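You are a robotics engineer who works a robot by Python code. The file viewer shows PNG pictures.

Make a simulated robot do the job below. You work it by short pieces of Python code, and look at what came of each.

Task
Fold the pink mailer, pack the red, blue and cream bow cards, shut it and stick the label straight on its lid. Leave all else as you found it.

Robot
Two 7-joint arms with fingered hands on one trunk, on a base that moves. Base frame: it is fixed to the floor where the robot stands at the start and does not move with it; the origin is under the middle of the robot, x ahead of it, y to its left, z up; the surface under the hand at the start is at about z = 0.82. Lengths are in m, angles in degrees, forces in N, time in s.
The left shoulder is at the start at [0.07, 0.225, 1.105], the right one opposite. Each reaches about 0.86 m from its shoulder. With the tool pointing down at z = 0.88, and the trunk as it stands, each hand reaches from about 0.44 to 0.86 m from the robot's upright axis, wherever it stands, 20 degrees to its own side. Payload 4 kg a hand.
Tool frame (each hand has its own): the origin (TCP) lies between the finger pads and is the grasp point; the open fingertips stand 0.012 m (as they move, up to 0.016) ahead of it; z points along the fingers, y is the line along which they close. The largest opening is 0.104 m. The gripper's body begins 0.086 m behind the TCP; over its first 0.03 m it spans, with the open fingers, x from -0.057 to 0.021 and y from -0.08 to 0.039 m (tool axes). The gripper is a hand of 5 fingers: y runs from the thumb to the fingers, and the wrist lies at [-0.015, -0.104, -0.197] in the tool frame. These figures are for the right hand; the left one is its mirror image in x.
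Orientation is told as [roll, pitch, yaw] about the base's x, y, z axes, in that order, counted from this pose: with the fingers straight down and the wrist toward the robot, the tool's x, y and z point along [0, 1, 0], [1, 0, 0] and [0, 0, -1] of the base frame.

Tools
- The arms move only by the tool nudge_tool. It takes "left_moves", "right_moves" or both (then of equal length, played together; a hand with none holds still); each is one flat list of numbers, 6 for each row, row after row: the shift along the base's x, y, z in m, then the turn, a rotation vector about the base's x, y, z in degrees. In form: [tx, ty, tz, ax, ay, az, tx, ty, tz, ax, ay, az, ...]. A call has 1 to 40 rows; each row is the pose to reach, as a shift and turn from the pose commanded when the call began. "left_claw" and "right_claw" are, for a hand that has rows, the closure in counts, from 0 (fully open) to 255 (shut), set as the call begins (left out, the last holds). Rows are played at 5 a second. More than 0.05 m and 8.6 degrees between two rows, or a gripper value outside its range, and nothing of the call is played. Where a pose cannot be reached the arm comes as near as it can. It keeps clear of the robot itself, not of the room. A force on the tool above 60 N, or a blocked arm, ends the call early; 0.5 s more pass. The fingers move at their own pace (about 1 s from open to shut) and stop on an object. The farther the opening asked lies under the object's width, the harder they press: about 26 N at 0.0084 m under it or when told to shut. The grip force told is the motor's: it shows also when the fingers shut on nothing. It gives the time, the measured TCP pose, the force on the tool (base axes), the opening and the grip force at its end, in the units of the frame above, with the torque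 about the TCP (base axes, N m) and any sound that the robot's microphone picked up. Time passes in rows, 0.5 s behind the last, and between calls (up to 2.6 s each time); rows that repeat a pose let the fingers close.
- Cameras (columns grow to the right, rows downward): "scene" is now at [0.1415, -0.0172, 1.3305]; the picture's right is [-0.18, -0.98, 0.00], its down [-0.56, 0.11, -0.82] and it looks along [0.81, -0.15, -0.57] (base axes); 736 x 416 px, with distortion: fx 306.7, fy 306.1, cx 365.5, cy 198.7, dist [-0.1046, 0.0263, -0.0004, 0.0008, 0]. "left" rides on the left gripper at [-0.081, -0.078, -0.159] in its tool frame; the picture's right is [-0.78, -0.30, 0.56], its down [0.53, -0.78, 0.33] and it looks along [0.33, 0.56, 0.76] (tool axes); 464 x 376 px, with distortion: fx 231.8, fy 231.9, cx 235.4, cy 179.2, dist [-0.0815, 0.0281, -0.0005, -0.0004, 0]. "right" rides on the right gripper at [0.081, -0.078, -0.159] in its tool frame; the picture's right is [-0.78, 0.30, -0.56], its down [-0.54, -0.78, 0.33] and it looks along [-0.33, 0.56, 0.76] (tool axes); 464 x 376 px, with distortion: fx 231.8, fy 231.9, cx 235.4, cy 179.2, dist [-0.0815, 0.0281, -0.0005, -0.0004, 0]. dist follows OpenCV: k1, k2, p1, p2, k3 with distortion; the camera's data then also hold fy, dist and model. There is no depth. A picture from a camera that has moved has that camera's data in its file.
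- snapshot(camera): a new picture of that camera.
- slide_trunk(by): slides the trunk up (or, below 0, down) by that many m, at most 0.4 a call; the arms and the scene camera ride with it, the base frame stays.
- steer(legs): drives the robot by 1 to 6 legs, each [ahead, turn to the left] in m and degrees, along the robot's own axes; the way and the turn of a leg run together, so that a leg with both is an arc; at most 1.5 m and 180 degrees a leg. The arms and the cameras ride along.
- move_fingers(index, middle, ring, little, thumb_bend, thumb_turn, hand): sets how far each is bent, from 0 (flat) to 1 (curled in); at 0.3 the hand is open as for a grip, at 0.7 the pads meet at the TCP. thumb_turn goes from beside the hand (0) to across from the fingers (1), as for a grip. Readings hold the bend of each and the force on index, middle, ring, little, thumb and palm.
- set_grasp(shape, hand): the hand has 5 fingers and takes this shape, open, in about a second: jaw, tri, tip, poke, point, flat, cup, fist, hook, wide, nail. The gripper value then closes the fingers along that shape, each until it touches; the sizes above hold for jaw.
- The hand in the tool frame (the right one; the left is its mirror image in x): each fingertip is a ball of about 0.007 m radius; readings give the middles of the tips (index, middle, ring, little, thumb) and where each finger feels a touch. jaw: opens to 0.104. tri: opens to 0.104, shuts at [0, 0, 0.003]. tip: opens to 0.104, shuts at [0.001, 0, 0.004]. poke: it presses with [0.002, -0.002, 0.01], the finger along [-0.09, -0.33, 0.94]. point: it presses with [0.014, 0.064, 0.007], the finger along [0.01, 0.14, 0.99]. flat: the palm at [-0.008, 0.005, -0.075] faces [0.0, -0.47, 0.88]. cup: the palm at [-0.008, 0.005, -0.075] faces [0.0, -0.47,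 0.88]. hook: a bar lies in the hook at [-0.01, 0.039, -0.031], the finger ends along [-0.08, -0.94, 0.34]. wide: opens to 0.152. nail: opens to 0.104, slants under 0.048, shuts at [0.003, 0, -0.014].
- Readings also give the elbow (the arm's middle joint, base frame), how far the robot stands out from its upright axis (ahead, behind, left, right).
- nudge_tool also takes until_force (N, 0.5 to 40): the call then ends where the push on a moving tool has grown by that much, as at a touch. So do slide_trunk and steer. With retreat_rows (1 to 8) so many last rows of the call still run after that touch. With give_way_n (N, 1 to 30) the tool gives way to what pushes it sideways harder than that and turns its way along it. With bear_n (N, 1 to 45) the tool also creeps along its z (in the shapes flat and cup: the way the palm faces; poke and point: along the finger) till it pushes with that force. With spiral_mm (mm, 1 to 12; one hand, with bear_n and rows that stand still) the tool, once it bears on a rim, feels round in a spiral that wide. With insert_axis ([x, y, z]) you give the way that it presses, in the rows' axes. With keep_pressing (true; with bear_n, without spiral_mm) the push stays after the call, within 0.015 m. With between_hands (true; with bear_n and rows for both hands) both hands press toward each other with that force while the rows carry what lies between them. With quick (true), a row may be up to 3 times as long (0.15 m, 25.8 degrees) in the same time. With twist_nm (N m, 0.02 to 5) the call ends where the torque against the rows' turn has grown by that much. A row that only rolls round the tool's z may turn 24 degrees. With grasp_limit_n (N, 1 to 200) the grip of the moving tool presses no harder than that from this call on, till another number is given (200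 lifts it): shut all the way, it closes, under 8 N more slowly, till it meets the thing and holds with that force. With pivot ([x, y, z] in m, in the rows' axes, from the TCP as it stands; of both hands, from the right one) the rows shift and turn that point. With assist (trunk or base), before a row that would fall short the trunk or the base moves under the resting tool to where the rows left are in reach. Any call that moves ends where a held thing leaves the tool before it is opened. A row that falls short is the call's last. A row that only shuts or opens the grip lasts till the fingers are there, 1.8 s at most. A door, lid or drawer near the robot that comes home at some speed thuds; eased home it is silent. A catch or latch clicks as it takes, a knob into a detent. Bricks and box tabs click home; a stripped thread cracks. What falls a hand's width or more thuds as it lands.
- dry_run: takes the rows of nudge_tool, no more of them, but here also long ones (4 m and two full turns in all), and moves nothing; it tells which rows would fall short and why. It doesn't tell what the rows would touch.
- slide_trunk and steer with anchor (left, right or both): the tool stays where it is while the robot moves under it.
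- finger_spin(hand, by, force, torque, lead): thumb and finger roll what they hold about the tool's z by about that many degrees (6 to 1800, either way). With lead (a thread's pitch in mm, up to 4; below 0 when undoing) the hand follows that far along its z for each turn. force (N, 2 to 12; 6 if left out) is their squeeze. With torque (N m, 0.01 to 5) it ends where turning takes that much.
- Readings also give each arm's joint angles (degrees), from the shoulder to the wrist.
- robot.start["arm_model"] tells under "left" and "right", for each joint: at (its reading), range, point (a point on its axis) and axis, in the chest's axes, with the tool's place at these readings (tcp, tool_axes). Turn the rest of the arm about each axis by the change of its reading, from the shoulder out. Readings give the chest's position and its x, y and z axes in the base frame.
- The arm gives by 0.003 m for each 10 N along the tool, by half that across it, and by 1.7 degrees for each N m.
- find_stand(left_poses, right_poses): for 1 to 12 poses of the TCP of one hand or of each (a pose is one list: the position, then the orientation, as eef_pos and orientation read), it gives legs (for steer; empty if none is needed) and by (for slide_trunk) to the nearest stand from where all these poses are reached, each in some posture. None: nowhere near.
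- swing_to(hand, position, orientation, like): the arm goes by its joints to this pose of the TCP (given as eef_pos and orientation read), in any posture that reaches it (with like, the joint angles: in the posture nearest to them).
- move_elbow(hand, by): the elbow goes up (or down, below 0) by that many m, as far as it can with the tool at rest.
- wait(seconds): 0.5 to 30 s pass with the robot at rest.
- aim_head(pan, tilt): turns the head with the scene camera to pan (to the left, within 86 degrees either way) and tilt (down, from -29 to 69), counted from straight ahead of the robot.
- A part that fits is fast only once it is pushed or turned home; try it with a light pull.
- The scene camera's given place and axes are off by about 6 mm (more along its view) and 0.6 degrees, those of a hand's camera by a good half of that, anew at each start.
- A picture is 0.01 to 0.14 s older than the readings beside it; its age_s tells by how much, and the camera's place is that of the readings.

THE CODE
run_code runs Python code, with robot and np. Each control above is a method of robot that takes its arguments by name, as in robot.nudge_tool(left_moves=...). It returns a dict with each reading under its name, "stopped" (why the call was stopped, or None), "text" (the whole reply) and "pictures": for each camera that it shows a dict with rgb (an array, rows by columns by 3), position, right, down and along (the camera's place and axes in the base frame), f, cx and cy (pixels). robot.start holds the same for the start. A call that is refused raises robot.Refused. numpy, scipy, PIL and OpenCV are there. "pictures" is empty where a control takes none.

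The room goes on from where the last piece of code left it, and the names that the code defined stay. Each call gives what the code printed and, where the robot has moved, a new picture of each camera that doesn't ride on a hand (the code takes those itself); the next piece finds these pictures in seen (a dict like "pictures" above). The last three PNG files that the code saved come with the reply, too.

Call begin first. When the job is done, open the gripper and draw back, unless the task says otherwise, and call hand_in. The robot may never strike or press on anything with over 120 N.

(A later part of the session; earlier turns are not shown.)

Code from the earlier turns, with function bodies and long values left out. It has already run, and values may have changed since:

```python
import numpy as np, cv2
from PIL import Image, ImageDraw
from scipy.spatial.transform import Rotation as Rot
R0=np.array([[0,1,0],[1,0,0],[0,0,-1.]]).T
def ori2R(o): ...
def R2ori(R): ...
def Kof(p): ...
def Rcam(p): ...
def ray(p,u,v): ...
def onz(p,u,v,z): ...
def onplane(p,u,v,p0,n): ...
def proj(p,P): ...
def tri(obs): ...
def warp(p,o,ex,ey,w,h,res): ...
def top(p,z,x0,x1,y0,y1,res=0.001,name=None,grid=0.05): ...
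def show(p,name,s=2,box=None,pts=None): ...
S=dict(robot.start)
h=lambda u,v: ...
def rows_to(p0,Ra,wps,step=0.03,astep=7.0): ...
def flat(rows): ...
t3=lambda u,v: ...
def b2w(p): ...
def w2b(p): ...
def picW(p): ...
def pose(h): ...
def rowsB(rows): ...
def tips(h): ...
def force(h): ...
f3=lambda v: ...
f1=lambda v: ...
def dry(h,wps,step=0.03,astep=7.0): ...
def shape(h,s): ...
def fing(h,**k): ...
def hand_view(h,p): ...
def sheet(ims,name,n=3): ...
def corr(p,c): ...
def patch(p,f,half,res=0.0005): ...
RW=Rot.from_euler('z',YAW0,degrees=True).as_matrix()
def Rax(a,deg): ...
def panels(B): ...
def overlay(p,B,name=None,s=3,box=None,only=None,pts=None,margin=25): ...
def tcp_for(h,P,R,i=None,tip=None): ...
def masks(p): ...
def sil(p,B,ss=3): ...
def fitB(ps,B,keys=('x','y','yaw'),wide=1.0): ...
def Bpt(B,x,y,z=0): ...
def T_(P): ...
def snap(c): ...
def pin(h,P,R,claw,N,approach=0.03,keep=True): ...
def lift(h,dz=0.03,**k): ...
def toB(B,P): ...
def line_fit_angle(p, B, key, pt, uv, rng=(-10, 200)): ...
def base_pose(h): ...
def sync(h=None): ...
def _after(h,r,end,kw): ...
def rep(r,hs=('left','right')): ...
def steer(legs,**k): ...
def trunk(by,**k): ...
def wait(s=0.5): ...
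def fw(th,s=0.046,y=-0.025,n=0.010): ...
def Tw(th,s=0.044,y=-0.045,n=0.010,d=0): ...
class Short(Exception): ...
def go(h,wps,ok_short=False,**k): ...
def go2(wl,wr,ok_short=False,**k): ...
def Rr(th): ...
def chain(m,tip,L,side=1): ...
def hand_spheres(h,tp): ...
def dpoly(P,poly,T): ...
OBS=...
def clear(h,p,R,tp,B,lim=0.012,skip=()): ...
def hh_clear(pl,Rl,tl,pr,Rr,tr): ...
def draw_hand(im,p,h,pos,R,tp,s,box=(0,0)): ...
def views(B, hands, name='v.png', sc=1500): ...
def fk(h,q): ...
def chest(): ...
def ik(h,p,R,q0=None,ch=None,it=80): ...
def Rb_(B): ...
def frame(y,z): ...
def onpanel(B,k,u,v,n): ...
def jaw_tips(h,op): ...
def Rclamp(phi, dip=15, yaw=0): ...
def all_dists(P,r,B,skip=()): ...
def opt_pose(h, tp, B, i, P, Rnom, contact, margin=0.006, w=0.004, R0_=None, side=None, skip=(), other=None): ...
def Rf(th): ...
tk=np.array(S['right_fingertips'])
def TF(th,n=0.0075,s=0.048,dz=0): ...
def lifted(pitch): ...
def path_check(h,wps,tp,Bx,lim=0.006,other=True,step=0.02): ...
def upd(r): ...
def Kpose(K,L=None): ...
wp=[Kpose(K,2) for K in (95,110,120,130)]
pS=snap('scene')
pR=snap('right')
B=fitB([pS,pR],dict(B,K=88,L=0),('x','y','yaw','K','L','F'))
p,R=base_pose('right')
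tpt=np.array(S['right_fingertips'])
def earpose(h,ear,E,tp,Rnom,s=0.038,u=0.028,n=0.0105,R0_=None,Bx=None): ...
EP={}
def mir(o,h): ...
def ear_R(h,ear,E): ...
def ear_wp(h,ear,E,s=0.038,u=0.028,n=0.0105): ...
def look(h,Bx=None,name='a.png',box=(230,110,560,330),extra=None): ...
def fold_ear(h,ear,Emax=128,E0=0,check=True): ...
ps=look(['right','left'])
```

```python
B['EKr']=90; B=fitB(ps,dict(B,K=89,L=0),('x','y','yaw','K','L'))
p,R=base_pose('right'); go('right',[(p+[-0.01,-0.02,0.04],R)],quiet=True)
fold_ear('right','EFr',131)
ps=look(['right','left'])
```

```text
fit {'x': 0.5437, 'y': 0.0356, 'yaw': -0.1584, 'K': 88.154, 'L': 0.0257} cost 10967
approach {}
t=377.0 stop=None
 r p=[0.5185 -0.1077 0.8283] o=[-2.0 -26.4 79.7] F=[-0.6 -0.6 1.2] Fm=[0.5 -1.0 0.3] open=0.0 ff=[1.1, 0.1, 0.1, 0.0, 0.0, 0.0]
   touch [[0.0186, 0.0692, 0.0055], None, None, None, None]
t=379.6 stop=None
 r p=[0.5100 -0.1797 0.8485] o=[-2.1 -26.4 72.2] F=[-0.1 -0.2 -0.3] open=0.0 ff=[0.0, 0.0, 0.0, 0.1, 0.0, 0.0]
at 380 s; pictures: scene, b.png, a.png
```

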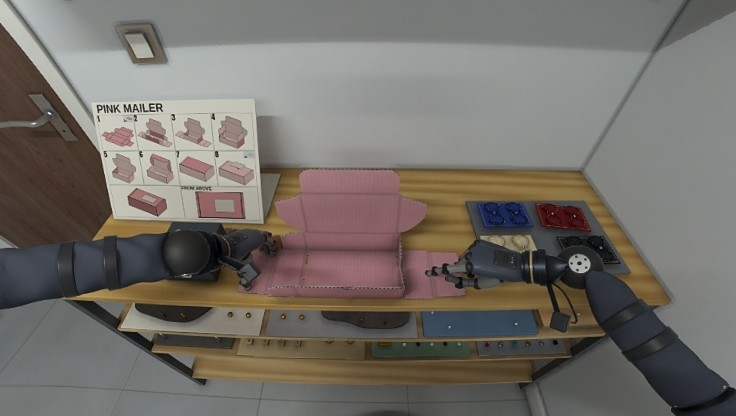

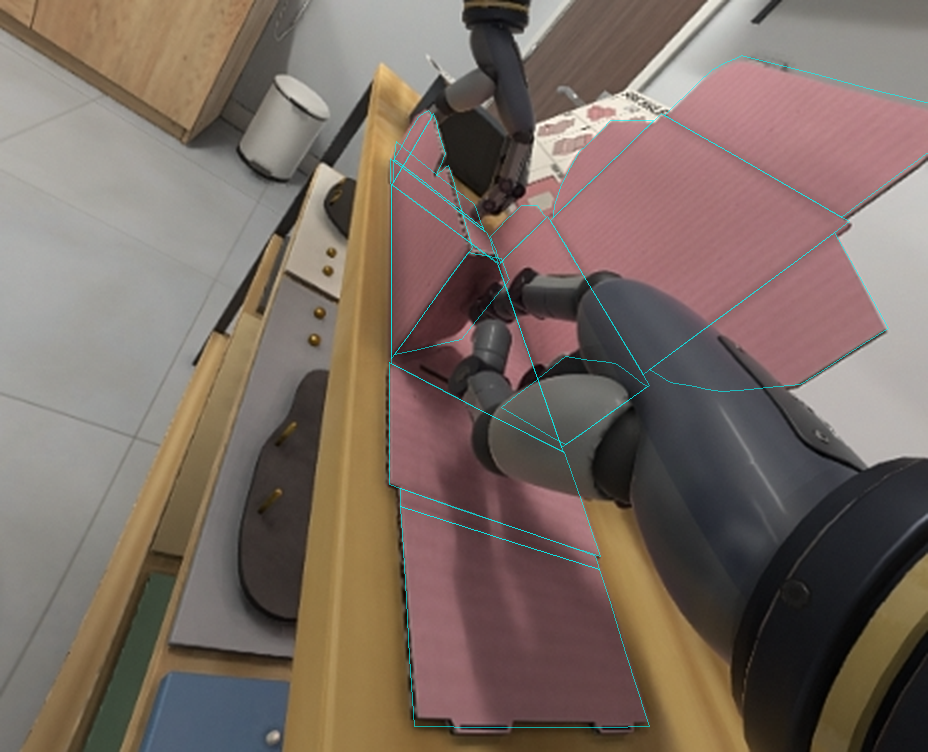

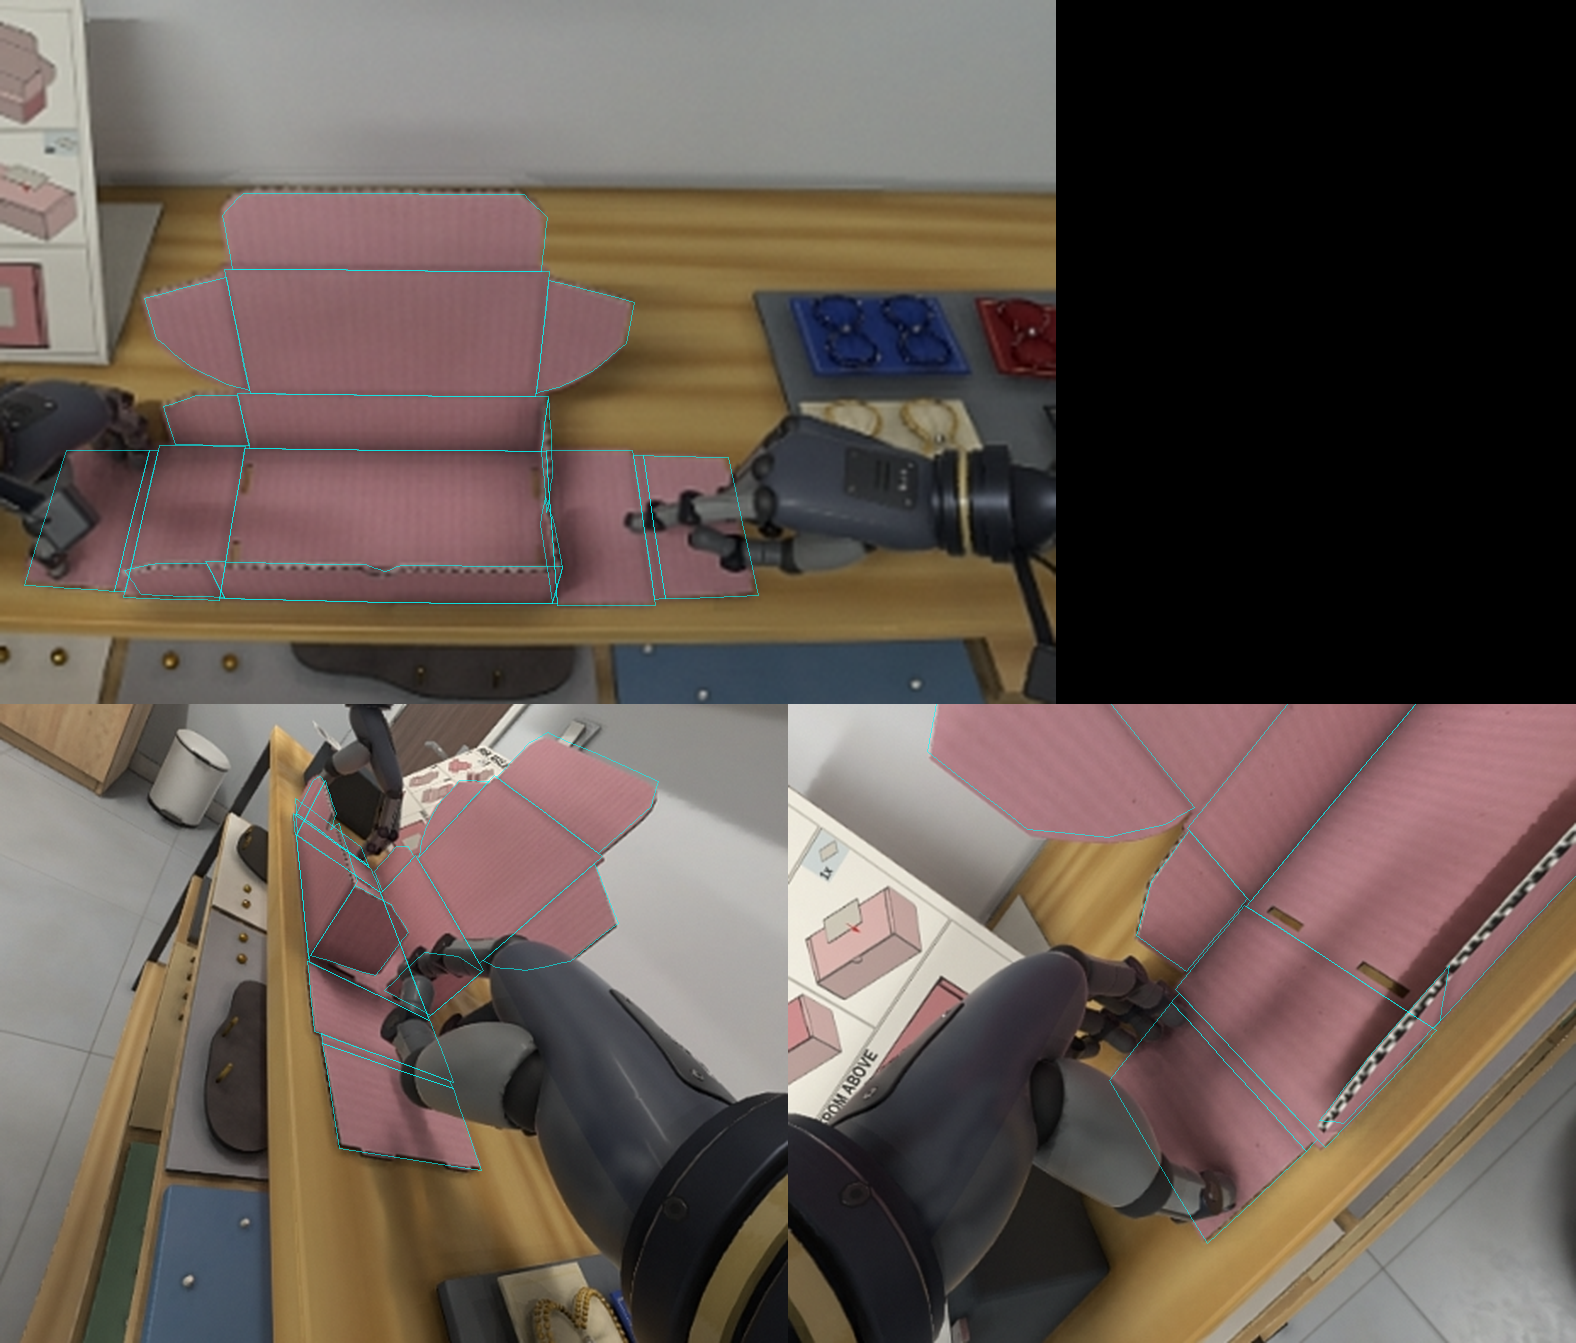

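```python
B['EFr']=93; B['F']=82.5
p,R=base_pose('right'); go('right',[(p+[0,-0.01,0.05],R)],quiet=True)
shape('right','jaw')
R=Rb_(B)@ori2R([0,0,20]); Pp=Bpt(B,-0.004,-0.195,0.0145)
wr=[(Pp+[0,0,0.06],R)]; print(path_check('right',wr,jaw_tips('right',0.1),B)); go('right',wr,claw=70,quiet=True)
pin('right',Pp,R,70,22,approach=0.02)
lift('left',0.02); sync('left')
DV=[]
for pos,o in [([0.55,0.26,0.97],[0,-15,-10]),([0.52,0.47,0.98],[0,-20,-35])]:
    p,R=pose('left')
    go('left',[([p[0],p[1],0.97],R),(pos,ori2R(o))],quiet=True); wait(0.5); DV.append(snap('left'))
DV.append(snap('scene'))
show(DV[0],'a.png',2); show(DV[1],'b.png',2); show(DV[2],'c.png',6,box=(120,200,280,310))
```

```text
{}
t=387.0 stop=None
 r p=[0.5415 -0.1552 0.8333] o=[-0.0 -0.6 19.8] F=[-1.0 -1.4 22.3] Fm=[-0.9 -1.0 18.1] open=0.0745 ff=[6.9, 2.5, 0.0, 0.1, 12.9, 0.0]
   touch [[0.0102, 0.0463, 0.0108], [-0.0076, 0.0429, 0.0109], None, None, [0.0022, -0.0525, 0.0099]]
at 394 s; pictures: scene, a.png, b.png, c.png
```

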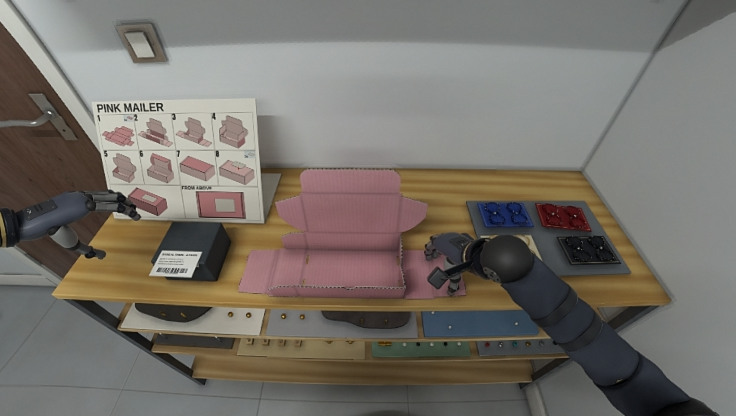

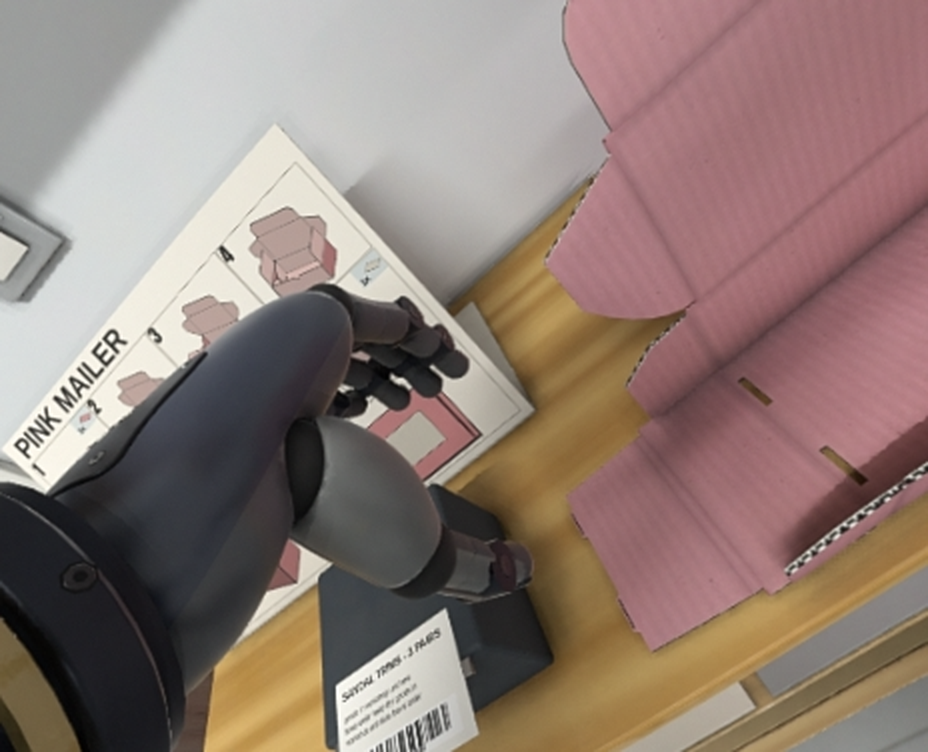

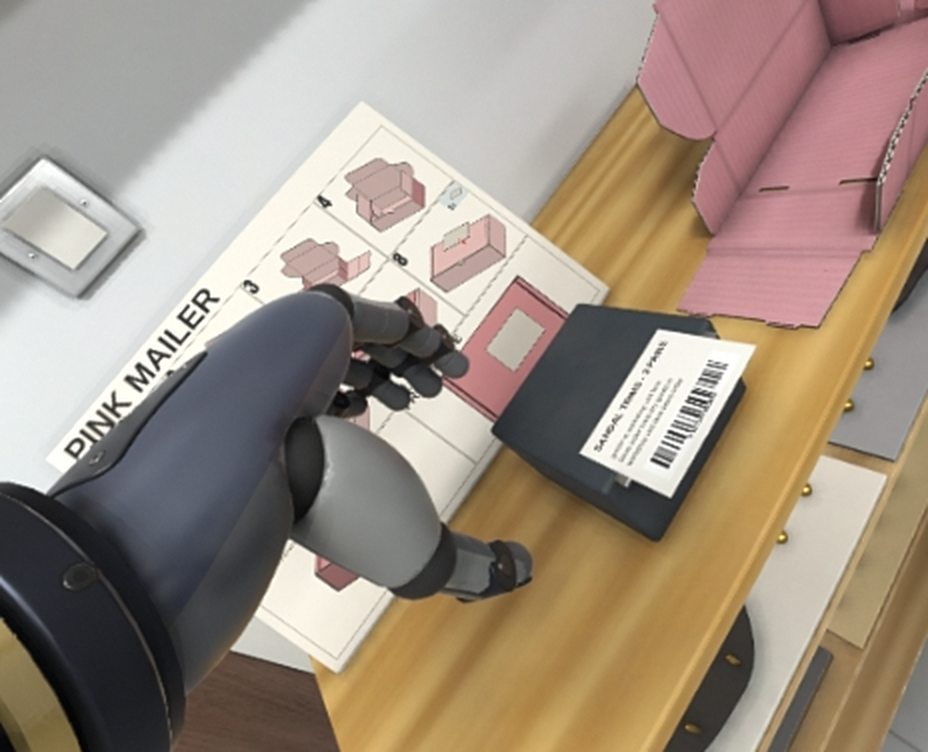

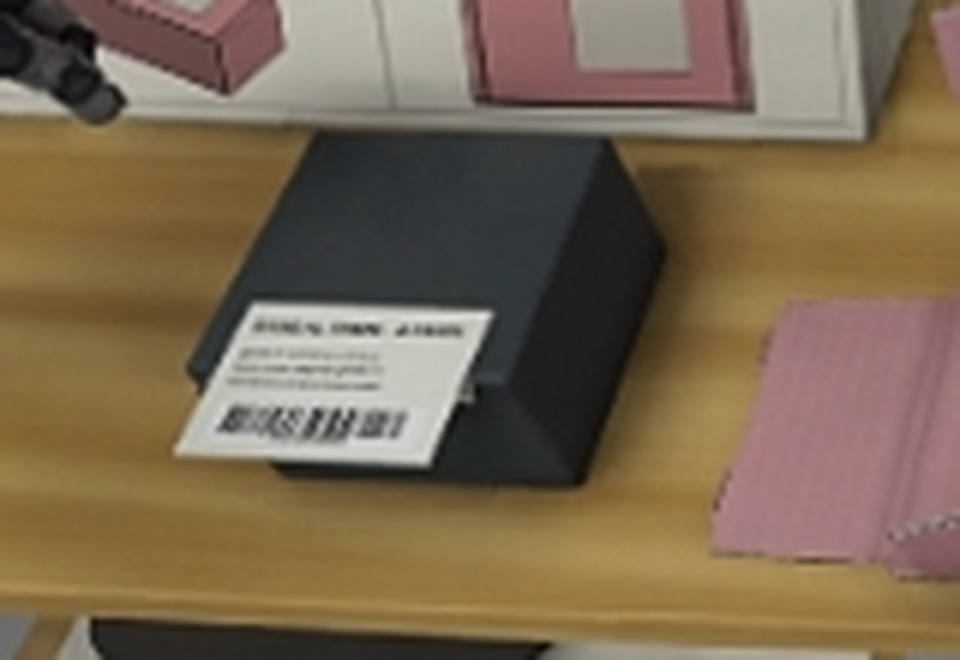

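```python
h2=lambda u,v:((u+.5)/2-.5,(v+.5)/2-.5); h6=lambda u,v:((u+.5)/6-.5+120,(v+.5)/6-.5+200)
def pt(name,obs): X,e=tri(obs); print(name,f3(X),np.round(e,1)); return X
LB={}
LB['br']=pt('label back right',[(DV[0],*h2(447,608)),(DV[1],*h2(657,329)),(DV[2],*h6(495,311))])
LB['bl']=pt('label back left',[(DV[0],*h2(336,686)),(DV[1],*h2(581,455)),(DV[2],*h6(252,302))])
LB['fr']=pt('label front right',[(DV[0],*h2(478,735)),(DV[1],*h2(755,345)),(DV[2],*h6(429,466))])
LB['fl']=pt('label front left',[(DV[1],*h2(671,497)),(DV[2],*h6(174,456))])
pt('disp back right top',[(DV[1],*h2(579,304)),(DV[2],*h6(609,138))])
pt('disp back left top',[(DV[0],*h2(320,575)),(DV[1],*h2(494,428)),(DV[2],*h6(317,132))])
pt('disp front right bottom',[(DV[0],*h2(551,662)),(DV[2],*h6(583,486))])
pt('disp front left bottom',[(DV[1],*h2(657,541)),(DV[2],*h6(276,477))])
pt('card br',[(DV[0],*h2(535,409)),(DV[1],*h2(611,290)),(DV[2],*h6(866,141))])
pt('card tr',[(DV[0],*h2(276,124)),(DV[1],*h2(362,100)),(DV[2],255,98.5)])
```

```text
label back right [0.5404 0.3445 0.8968] [1.5 0.8 0.3]
label back left [0.5405 0.4353 0.8962] [1.  0.3 0.7]
label front right [0.4803 0.3447 0.8970] [1.5 1.1 0.3]
label front left [0.4807 0.4345 0.8963] [0.2 0.1]
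disp back right top [0.6212 0.3311 0.8939] [0.1 0.1]
disp back left top [0.6189 0.4457 0.8958] [0.6 0.3 0.5]
disp front right bottom [0.5105 0.3275 0.8323] [1.3 0.7]
disp front left bottom [0.5133 0.4486 0.8260] [0.4 0.2]
card br [0.6778 0.2623 0.8249] [0.2 0.4 0.4]
card tr [0.8248 0.2595 1.0860] [1.1 0.6 0.2]
at 394 s; pictures: none, as the robot has not moved
```

```python
OBS['disp']=([0.478,0.328,0.82],[0.623,0.45,0.899]); OBS.pop('card')
for i,(z0,z1) in enumerate([(0.82,0.88),(0.88,0.94),(0.94,1.0),(1.0,1.09)]): OBS['card%d'%i]=([0.676+(z0-0.825)*0.563,0.255,z0],[0.9,0.69,z1])
OBS['rwall']=([-1,-1.5,0],[1.2,-0.665,2]); OBS['mat']=([0.535,-0.61,0.82],[0.77,-0.26,0.845])
go('left',[([0.52,0.28,1.0],ori2R([-35,0,-25]))],quiet=True)
shape('left','point'); wait(1); tpl=np.array(S['left_fingertips'])
def ear_R(h,ear,E):
    o=[42,0,np.interp(E,[0,125],[33,10])] if ear[1]=='K' else [-2,-20,np.interp(E,[0,125],[60,80])]
    return Rb_(B)@mir(o,h)
for ear,bb in(('EKl',{}),('EFl',{'EKl':92})):
    for E in (0,20,40,80,110,130):
        print(ear,E,clear('left',*ear_wp('left',ear,E),tpl,dict(B,**bb,**{ear:E}),0.02),round(ik('left',*ear_wp('left',ear,E))[1],3),f3(ik('left',*ear_wp('left',ear,E))[2]))
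```

```text
EKl 0 {'EKl': ('index_tip', 0), 'disp': ('palm', -18)} 0.0 [0.2624 0.4738 1.0311]
EKl 20 {'EKl': ('index_tip', 0), 'disp': ('palm', -18)} 0.0 [0.2424 0.4903 1.0413]
EKl 40 {'EKl': ('index_tip', 0), 'disp': ('palm', -15)} 0.0 [0.2272 0.5044 1.0553]
EKl 80 {'EKl': ('index_tip', 0), 'disp': ('flange', 7)} 0.0 [0.2189 0.5215 1.0861]
EKl 110 {'EKl': ('index_tip', 0)} 0.0 [0.2888 0.5130 1.1770]
EKl 130 {'EKl': ('index_tip', 0)} 0.0 [0.3116 0.4997 1.1894]
EFl 0 {'EFl': ('index', 0), 'disp': ('palm', 19)} 0.0 [0.1496 0.5444 1.1151]
EFl 20 {'EFl': ('index_tip', 0), 'disp': ('palm', 7)} 0.0 [0.1593 0.5396 1.1019]
EFl 40 {'EFl': ('index_tip', 0), 'disp': ('palm', 4)} 0.0 [0.1723 0.5327 1.0870]
EFl 80 {'EFl': ('index_tip', 0), 'disp': ('flange', 10)} 0.0 [0.2025 0.5146 1.0599]
EFl 110 {'EFl': ('index_tip', 0), 'disp': ('flange', 16)} 0.0 [0.2228 0.5008 1.0459]
EFl 130 {'EFl': ('index_tip', 0)} 0.0 [0.2312 0.4950 1.0413]
at 398 s; pictures: scene
```

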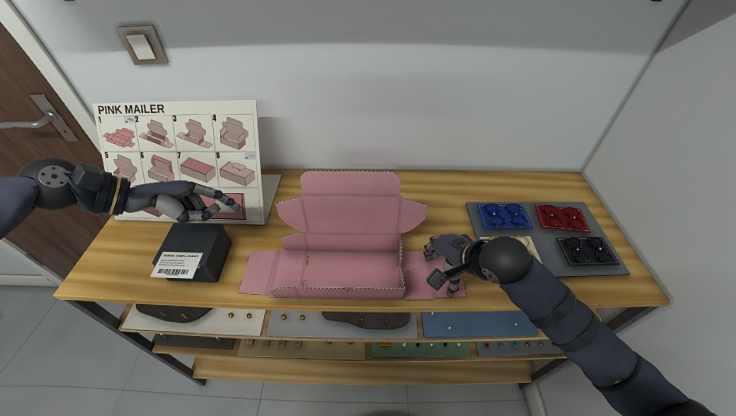

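```python
EO={}
for ear,bb in(('EKl',{}),('EFl',{'EKl':92})):
    for E in (0,20,40,80,110,130):
        o=[30,8,np.interp(E,[0,125],[35,15])] if ear[1]=='K' else [-2,-10,np.interp(E,[0,125],[60,75])]
        x=earpose('left',ear,E,tpl,Rb_(B)@mir(o,'left'),Bx=dict(B,**bb)); EO[ear,E]=x[1]
        q,e,el=ik('left',*x[:2])
        print(ear,E,f1(R2ori(x[1])),round(x[2]),clear('left',x[0],x[1],tpl,dict(B,**bb,**{ear:E}),0.025),round(e,3),f3(el))
```

```text
EKl 0 [-30.9 9.1 -36.0] 2 {'EKl': ('index_tip', 0), 'Sl': ('index_tip', 22), 'table': ('index_tip', 23), 'disp': ('palm', 18), 'card0': ('little', 24)} 0.0 [0.2947 0.4844 1.0835]
EKl 20 [-30.0 8.0 -32.0] 0 {'EKl': ('index_tip', 0), 'Sl': ('index_tip', 21), 'table': ('index_tip', 24), 'disp': ('palm', 18)} 0.0 [0.2754 0.5007 1.0945]
EKl 40 [-30.0 8.0 -28.8] 0 {'EKl': ('index_tip', 0), 'Sl': ('index_tip', 21), 'table': ('index_tip', 24), 'disp': ('palm', 21)} 0.0 [0.2637 0.5102 1.1037]
EKl 80 [-30.0 8.0 -22.4] 0 {'base': ('index_tip', 25), 'EKl': ('index_tip', 0), 'Sl': ('index_tip', 22), 'table': ('index_tip', 25)} 0.0 [0.2538 0.5183 1.1146]
EKl 110 [-30.0 8.0 -17.6] 0 {'base': ('index_tip', 22), 'EKl': ('index_tip', 0), 'Sl': ('index_tip', 22), 'table': ('index_tip', 25)} 0.0 [0.2588 0.5154 1.1125]
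EKl 130 [-30.0 8.0 -15.2] 0 {'base': ('index_tip', 22), 'K': ('index', 24), 'EKl': ('index_tip', 0), 'table': ('index_tip', 25)} 0.0 [0.2670 0.5098 1.1075]
EFl 0 [13.4 -17.0 -59.5] 14 {'EFl': ('index_tip', 0), 'Sl': ('index_tip', 22), 'table': ('index_tip', 22)} 0.0 [0.1573 0.5505 1.1448]
EFl 20 [8.3 -17.1 -62.3] 10 {'EFl': ('index_tip', 0), 'Sl': ('index_tip', 21), 'table': ('index_tip', 24), 'disp': ('palm', 24)} 0.0 [0.1706 0.5475 1.1375]
EFl 40 [4.6 -15.7 -64.8] 6 {'EFl': ('index_tip', 0), 'Sl': ('index_tip', 22), 'disp': ('palm', 18)} 0.0 [0.1858 0.5416 1.1226]
EFl 80 [1.6 -11.9 -69.8] 2 {'EFl': ('index_tip', 0), 'Sl': ('index_tip', 25)} 0.0 [0.2237 0.5269 1.1053]
EFl 110 [1.3 -10.9 -73.4] 1 {'EFl': ('index_tip', 0), 'EKl': ('index', 23)} 0.0 [0.2435 0.5161 1.0953]
EFl 130 [0.3 -11.1 -75.3] 2 {'base': ('index_tip', 25), 'F': ('thumb', 22), 'EFl': ('index_tip', 0)} 0.0 [0.2514 0.5098 1.0878]
at 398 s; pictures: none, as the robot has not moved
```

```python
def ear_R(h,ear,E):
    o=[30,8,np.interp(E,[0,125],[36,15])] if ear[1]=='K' else [np.interp(E,[0,60],[-12,-1]),np.interp(E,[0,80],[-16,-11]),np.interp(E,[0,125],[60,75])]
    return Rb_(B)@mir(o,h)
def safe(h,wps,tp=None,Bx=None,allow=(),lim=0.003,**k):
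    w=path_check(h,wps,np.array(S[h+'_fingertips']) if tp is None else tp,B if Bx is None else Bx,lim)
    bad={a:b for a,b in w.items() if a not in allow}
    if bad: raise Short('path: %s'%bad)
    return go(h,wps,**k)
def fold_ear(h,ear,Emax=128,E0=0):
    sg=1 if ear[-1]=='l' else -1; out=Rb_(B)@np.array([0,sg,0.])
    arc=[ear_wp(h,ear,E) for E in list(range(E0,Emax,20))+[Emax]]
    p0,R0_=ear_wp(h,ear,E0,n=0.022)
    safe(h,[(p0+out*0.035+[0,0,0.08],R0_),(p0+out*0.012+[0,0,0.025],R0_),(p0,R0_)],step=0.025,quiet=True)
    rel=[ear_wp(h,ear,E) for E in (110,90,75)]; rel.append((rel[-1][0]+out*0.02+[0,0,0.03],rel[-1][1])); rel.append((rel[-1][0]+out*0.02+[-0.01,0,0.04],rel[-1][1]))
    go(h,arc,step=0.007,astep=5,hold=3); b=dict(B); b[ear]=Emax; im=overlay(snap(h),b,'b.png',2)
    go(h,rel,step=0.01,astep=5,hold=1,quiet=True); B[ear]=Emax-37
pS=snap('scene'); B=fitB([pS,snap('right')],B,('x','y','yaw'))
fold_ear('left','EKl',131)
fold_ear('left','EFl',131)
ps=look(['left','right'])
```

```text
fit {'x': 0.5444, 'y': 0.0374, 'yaw': -0.0389} cost 7268
t=406.5 stop=None
 l p=[0.5102 0.1532 0.8544] o=[-29.7 7.9 -15.1] F=[-0.2 1.7 0.6] Fm=[-0.0 1.2 0.0] open=0.0961 ff=[1.0, 0.0, 0.0, 0.0, 0.0, 0.0]
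   touch [[-0.0178, 0.068, 0.0059], None, None, None, None]
t=418.5 stop=None
 l p=[0.5123 0.1881 0.8424] o=[1.3 -11.1 -75.0] F=[0.4 1.7 -1.2] Fm=[0.4 1.5 -0.2] open=0.0001 ff=[1.1, 0.0, 0.0, 0.1, 0.0, 0.0]
   touch [[-0.0187, 0.0686, 0.005], None, None, None, None]
at 422 s; pictures: scene, b.png, a.png
```

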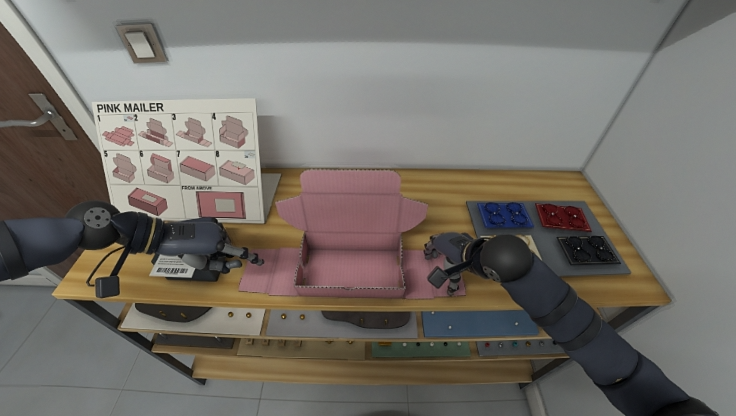

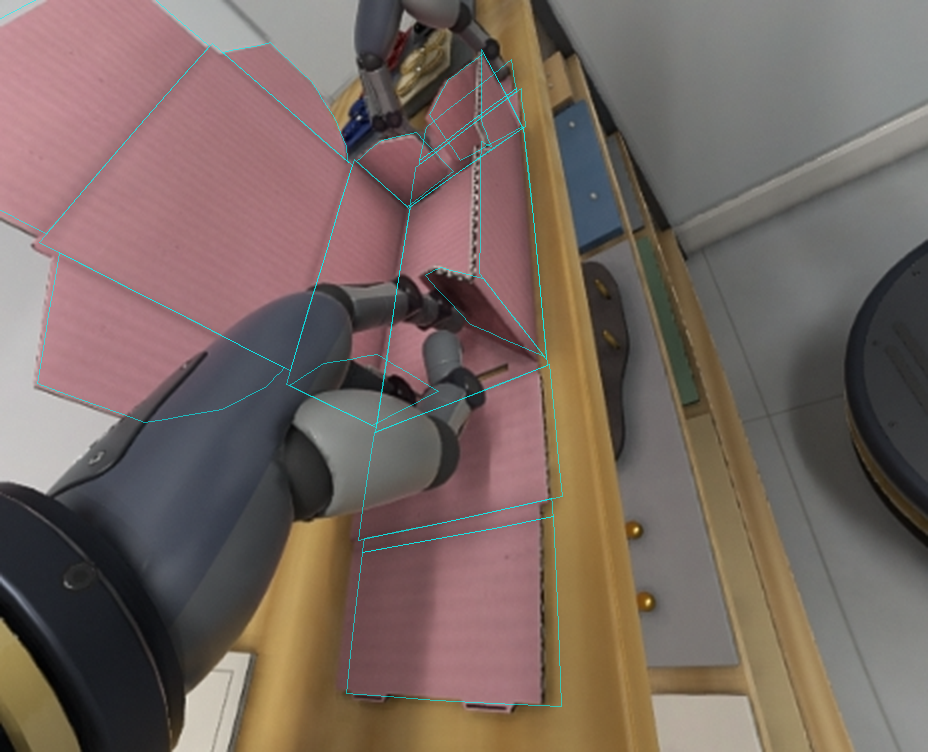

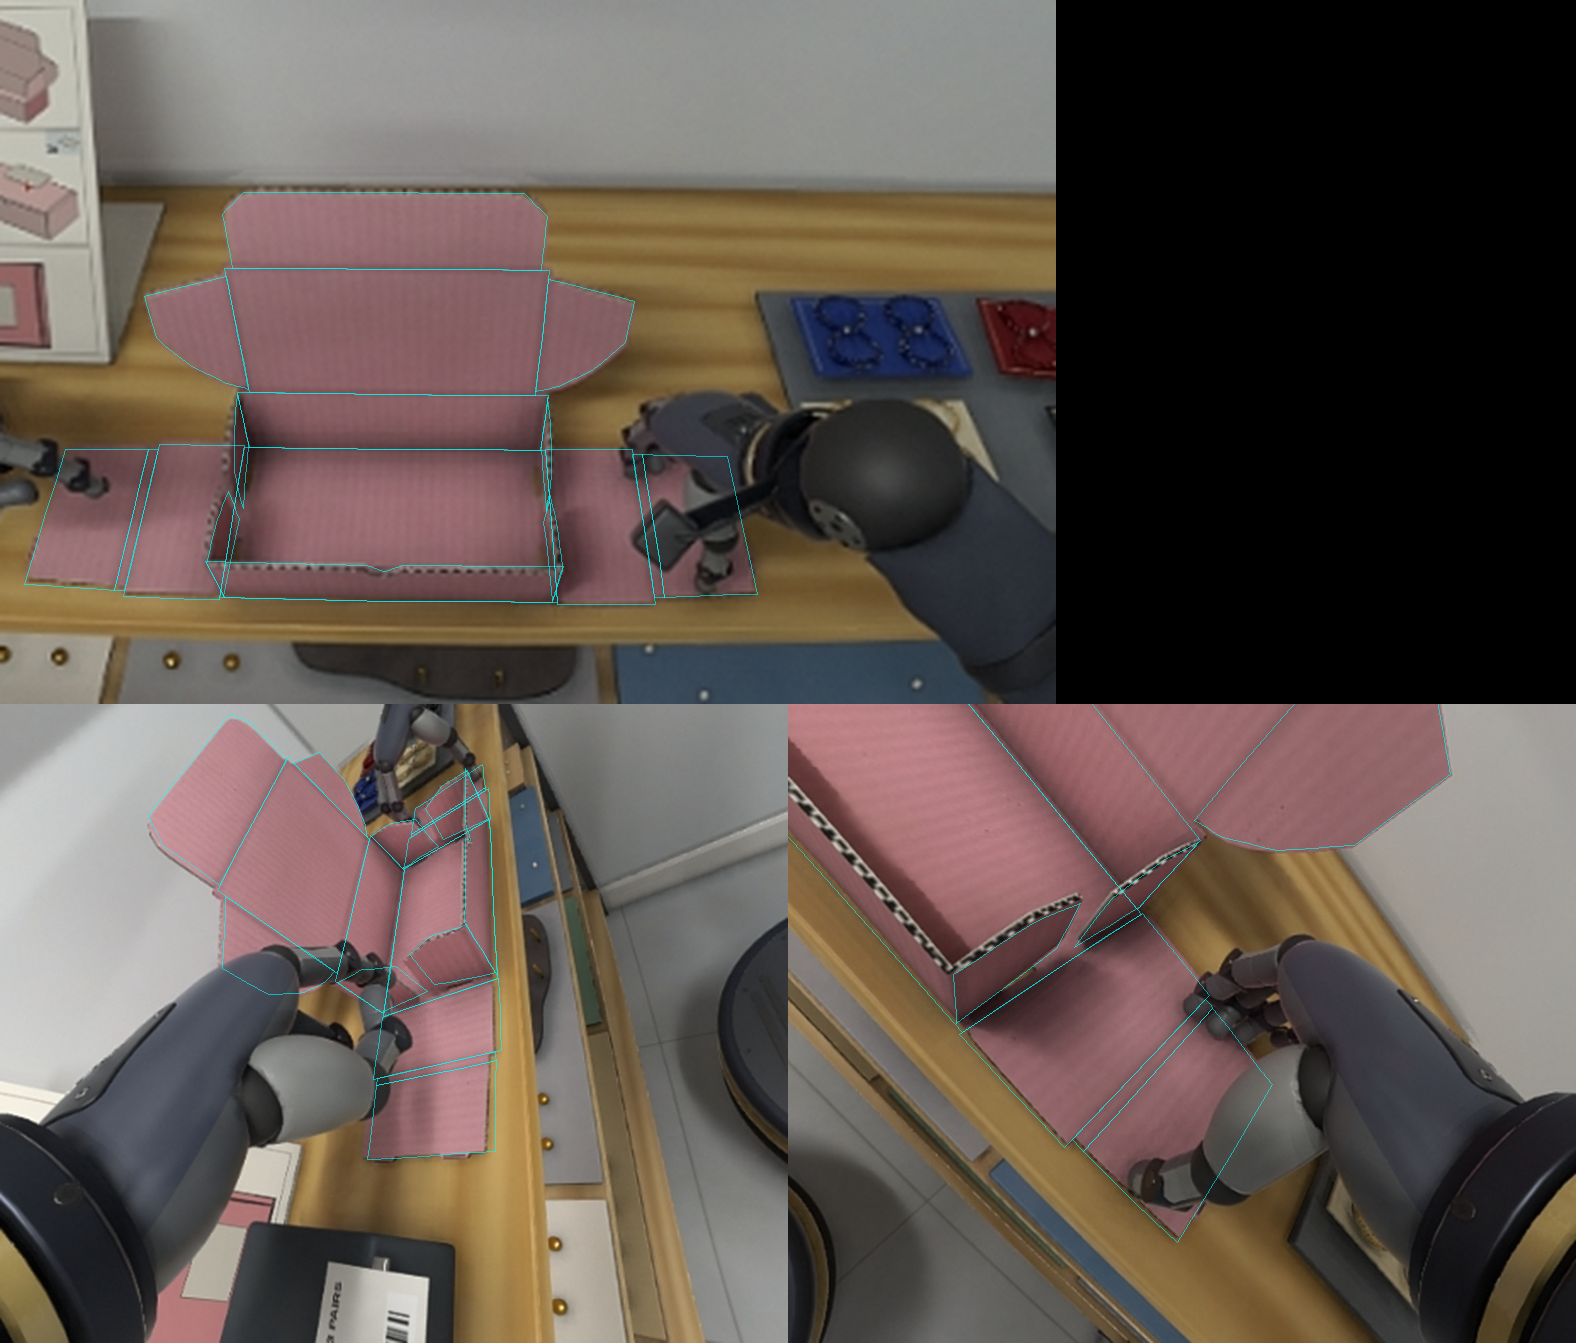

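```python
B.update(EKl=90,EFl=90)
lift('right',0.02); sync()
pl,Rl=pose('left'); pr,Rr_=pose('right')
go2([(pl+[0,0,0.06],Rl),([0.50,0.22,1.0],ori2R([0,-10,-30]))],[(pr+[0,0,0.08],Rr_),([0.52,-0.22,0.97],ori2R([0,-10,25]))],quiet=True)
shape('left','jaw'); steer([[-0.10,0]])
pS=snap('scene'); B=fitB(pS,B)
def grab_front(h,y=0.0,s=0.036,N=12):
    R=Rb_(B)@ori2R([0,-(90-B['F']),0]); Pg=onpanel(B,'F',-s,y,-0.0015); tp=jaw_tips(h,0.045)
    safe(h,[(Pg+[-0.02,0,0.11],R),(Pg+[-0.007,0,0.055],R),(Pg,R)],tp=tp,claw=145,quiet=True)
    r=go(h,[(Pg,R)],claw=255,hold=6,grasp_limit_n=N,quiet=True); return Pg,R
def release_front(h):
    p,R=base_pose(h); go(h,[(p,R)],claw=150,hold=4,quiet=True,grasp_limit_n=200); go(h,[(p+R@[0,0,-0.065],R)],step=0.015,quiet=True); sync(h)
Pg,R=grab_front('left',0.012)
go('left',[(Pg+[-0.044,-0.01,0.001],R)],step=0.005,hold=1)
release_front('left')
B['x']-=0.044; B['y']-=0.01
ps=[snap('scene'),snap('left'),snap('right')]; B=fitB(ps,B); look(['left','right']);
```

```text
robot [-0.0346 -0.0002] 1.1 None
fit {'x': 0.546, 'y': 0.0377, 'yaw': -0.5712} cost 4052
t=433.4 stop=None
 l p=[0.4218 0.1623 0.9905] o=[-0.1 -8.9 -20.0] F=[-0.1 -0.7 0.5] open=0.0509 ff=[0.0, 0.1, 0.1, 0.0, 0.0, 0.1]
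  left hand out of reach, approached as far as the arm can: row 3 (row 3: joint 5, 7 at its end (1 is at the shoulder); short by 0.018 m and 3.0 degrees)
Traceback (most recent call last):
  File "code62", line 14, in <module>
    Pg,R=grab_front('left',0.012)
         ~~~~~~~~~~^^^^^^^^^^^^^^
  File "code62", line 10, in grab_front
    safe(h,[(Pg+[-0.02,0,0.11],R),(Pg+[-0.007,0,0.055],R),(Pg,R)],tp=tp,claw=145,quiet=True)
    ~~~~^^^^^^^^^^^^^^^^^^^^^^^^^^^^^^^^^^^^^^^^^^^^^^^^^^^^^^^^^^^^^^^^^^^^^^^^^^^^^^^^^^^^
  File "code61", line 9, in safe
    return go(h,wps,**k)
  File "code33", line 6, in go
    if 'out of reach' in r['text'] and not ok_short: raise Short(h)
                                                     ^^^^^^^^^^^^^^
Short: left
at 433 s; pictures: scene
```

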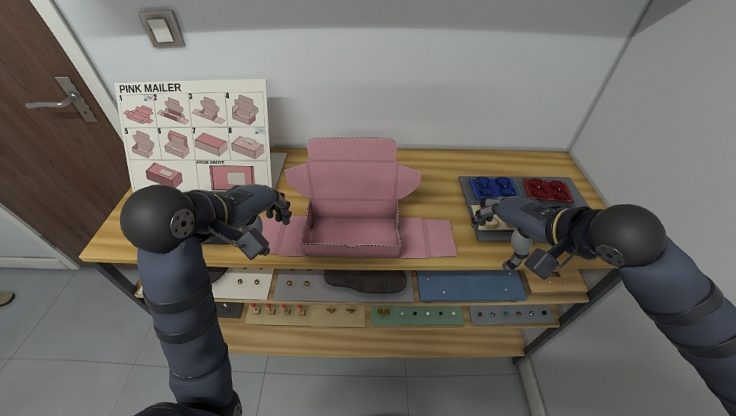

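```python
print(S['left_joint angles'],S['right_joint angles'],b2w(S['left_elbow']),b2w(S['right_elbow']))
print(ik('left',[0.42,0.2,1.02],ori2R([0,-10,-20]),[55,35,-35,115,45,-95,45]))
```

```text
[19.2, 0.5, -1.8, 137.0, -163.9, 111.1, 172.7] [10.9, 53.2, -8.5, 136.1, 49.1, -73.9, 20.6] [0.15593249 0.23002356 0.8931    ] [ 0.10441749 -0.49118612  1.0059    ]
(array([ 47.73716393,  64.28620328, -43.18257757, 137.84223027,
        51.50157591, -72.86644791,  44.1718175 ]), np.float64(1.8505799209165987e-16), array([0.1498284 , 0.51930817, 1.10507763]))
at 433 s; pictures: none, as the robot has not moved
```

```python
def swing(h,p,R,like):
    o=Rot.from_matrix(RW@R@R0.T).as_euler('xyz',degrees=True)
    r=upd(robot.swing_to(hand=h,position=[float(x) for x in w2b(p)],orientation=[float(x) for x in o],like=like)); sync(h); rep(r,(h,)); print(r[h+'_joint angles']); return r
trunk(0.14); steer([[-0.15,0]])
p,R=pose('left')
swing('left',p+[0.05,0.05,0],ori2R([0,-10,-20]),[52,42,-38,122,48,-88,45])
steer([[0.15,0]]); trunk(-0.14); rep(S); print(S['left_joint angles'])
```

```text
chest z 1.3375 None
robot [-0.1852 -0.0062] 1.3 None
t=442.7 stop=None
 l p=[0.3260 0.2073 1.1300] o=[0.2 -9.9 -20.1] F=[0.2 0.4 0.5] open=0.0437 ff=[0.0, 0.0, 0.0, 0.0, 0.0, 0.1]
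[39.4, 55.4, -35.9, 126.3, 47.8, -72.0, 32.4]
robot [-0.0380 -0.0022] 0.9 None
chest z 1.1984 None
t=446.5 stop=None
 l p=[0.4738 0.2094 0.9915] o=[0.4 -10.1 -20.2] F=[-0.3 -1.1 -0.5] open=0.0437 ff=[0.1, 0.0, 0.1, 0.0, 0.0, 0.0]
 r p=[0.4175 -0.2236 0.9705] o=[-0.0 -10.2 25.0] F=[0.5 0.1 0.4] open=0.0742 ff=[0.1, 0.0, 0.0, 0.0, 0.1, 0.0]
[39.4, 55.3, -35.8, 126.2, 47.8, -72.0, 32.3]
at 446 s; pictures: scene
```

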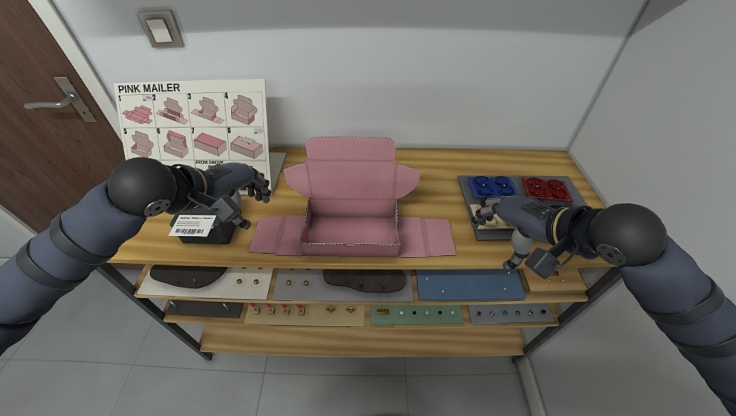

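```python
Pg,R=grab_front('left',0.012)
go('left',[(Pg+[-0.045,-0.01,0.001],R)],step=0.005,hold=1)
release_front('left')
B['x']-=0.045; B['y']-=0.01
ps=[snap('scene'),snap('left'),snap('right')]; B=fitB(ps,B); look(['left','right']);
```

```text
t=454.8 stop=None
 l p=[0.4365 0.0402 0.8585] o=[-0.2 -7.5 -0.6] F=[-0.4 0.4 -0.1] open=0.0 ff=[9.3, 2.0, 0.8, 0.0, 11.7, 0.0]
   touch [[-0.0065, -0.0024, 0.0046], [0.0105, -0.0025, 0.0043], [0.0274, -0.0051, 0.0002], None, [0.0011, -0.0048, 0.0031]]
fit {'x': 0.4945, 'y': 0.0302, 'yaw': 4.8346} cost 5617
at 459 s; pictures: scene, a.png
```

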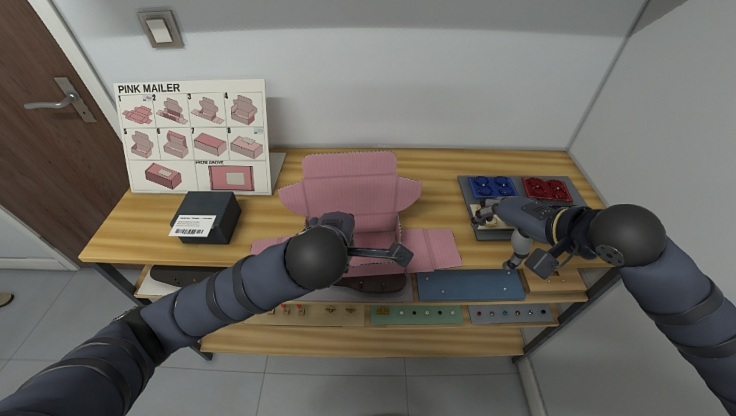

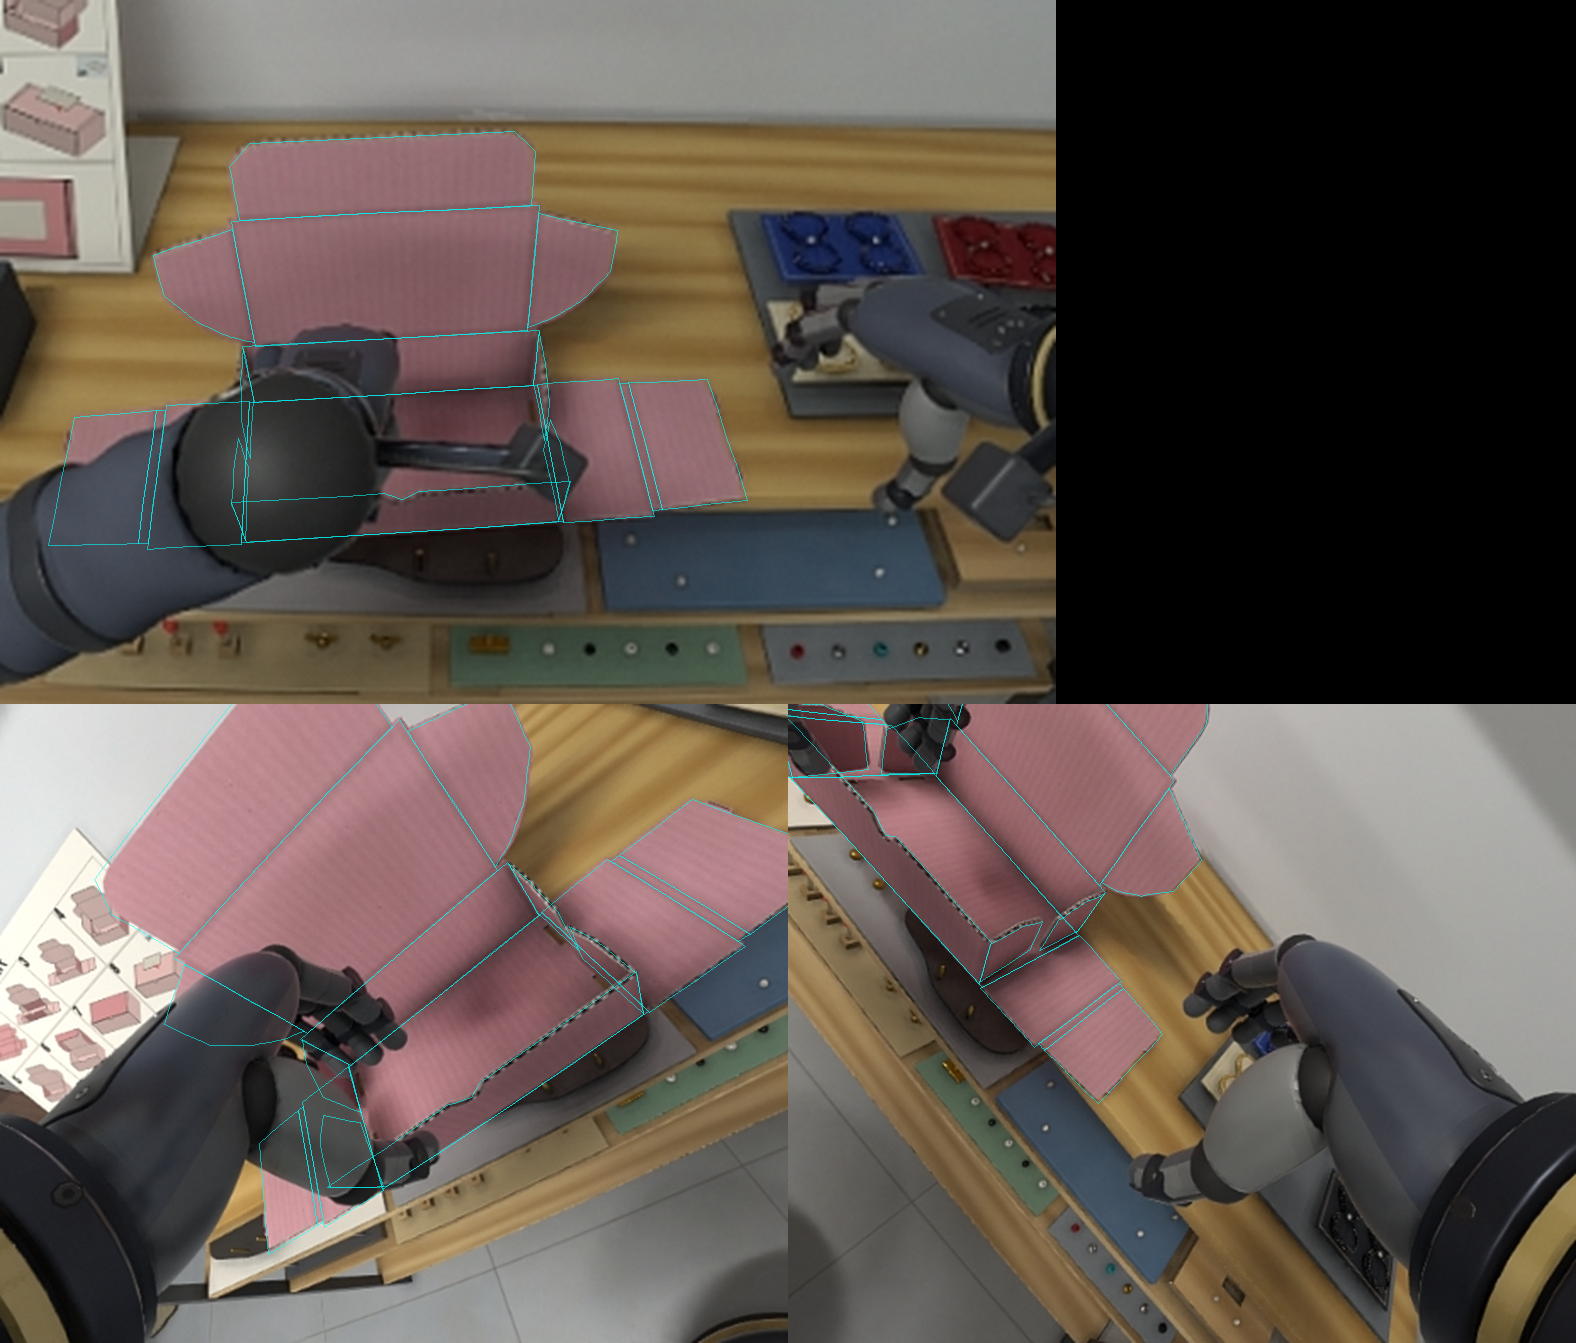

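```python
RL=Rb_(B)@ori2R([0,0,-85]); Pp=Bpt(B,-0.004,0.05,0.0145); tl=jaw_tips('left',0.05)
safe('left',[([0.43,0.08,0.96],ori2R([0,0,-45])),(Pp+[-0.01,0,0.10],RL),(Pp+[0,0,0.03],RL)],tp=tl,claw=130,quiet=True)
pin('left',Pp,RL,130,18,approach=0.02)
shape('right','point'); fing('right',index=0.0); wait(1.5); tix=np.array(S['right_fingertips']); print(tix)
def side_pt(sd,Sa,I=0,r=0.052,d=None,x=-0.048,n=0.0105):
    b=dict(B); b['S'+sd]=Sa; b['I'+sd]=I; sg=1 if sd=='l' else -1
    return (onpanel(b,'S'+sd,x,sg*r,-n) if d is None else onpanel(b,'I'+sd,x,sg*d,-n)),b
RR=Rb_(B)@ori2R([0,-36,10])
def TI(P,R=None,h='right'):
    R=RR if R is None else R; return (P-R@np.array(S[h+'_fingertips'][0]),R)
for Sa in (0,20,45,70,90):
    P,b=side_pt('r',Sa,x=np.interp(Sa,[0,20,45],[-0.053,-0.05,-0.045])); print(Sa,f3(P),clear('right',*TI(P),tix,b),round(ik('right',*TI(P))[1],3))
```

```text
t=465.2 stop=None
 l p=[0.4877 0.0807 0.8350] o=[0.1 -0.5 -79.8] F=[-0.4 3.8 16.9] Fm=[-0.9 1.4 15.1] open=0.0517 ff=[5.6, 1.9, 0.1, 0.0, 8.7, 0.0]
   touch [[-0.0105, 0.0339, 0.0119], [0.0084, 0.033, 0.0124], None, None, [-0.0043, -0.0378, 0.0112]]
[[ 0.0111  0.0966 -0.025 ]
 [-0.0095 -0.0071 -0.057 ]
 [-0.0252 -0.0104 -0.0615]
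 [-0.0371 -0.0094 -0.0663]
 [ 0.018   0.0315 -0.0269]]
0 [0.4553 -0.1347 0.8125] {'Sr': ('index', -4), 'Gr': ('index', 3), 'Ir': ('index', 10), 'table': ('index_tip', 2)} 0.0
20 [0.4583 -0.1349 0.8309] {'Sr': ('index', -5), 'Gr': ('index', 1), 'Ir': ('index', 7), 'table': ('index_tip', 5)} 0.0
45 [0.4626 -0.1263 0.8523] {'Sr': ('index', -4), 'Gr': ('index', -2), 'Ir': ('index', 4)} 0.0
70 [0.4612 -0.1098 0.8683] {'Sr': ('index', -1), 'Gr': ('index', 0), 'Ir': ('index', 5)} 0.0
90 [0.4598 -0.0927 0.8750] {'F': ('index', 9), 'EFr': ('index_tip', 4), 'Sr': ('index_tip', 0), 'Gr': ('index', 3), 'Ir': ('index', 7)} 0.0
at 470 s; pictures: scene
```

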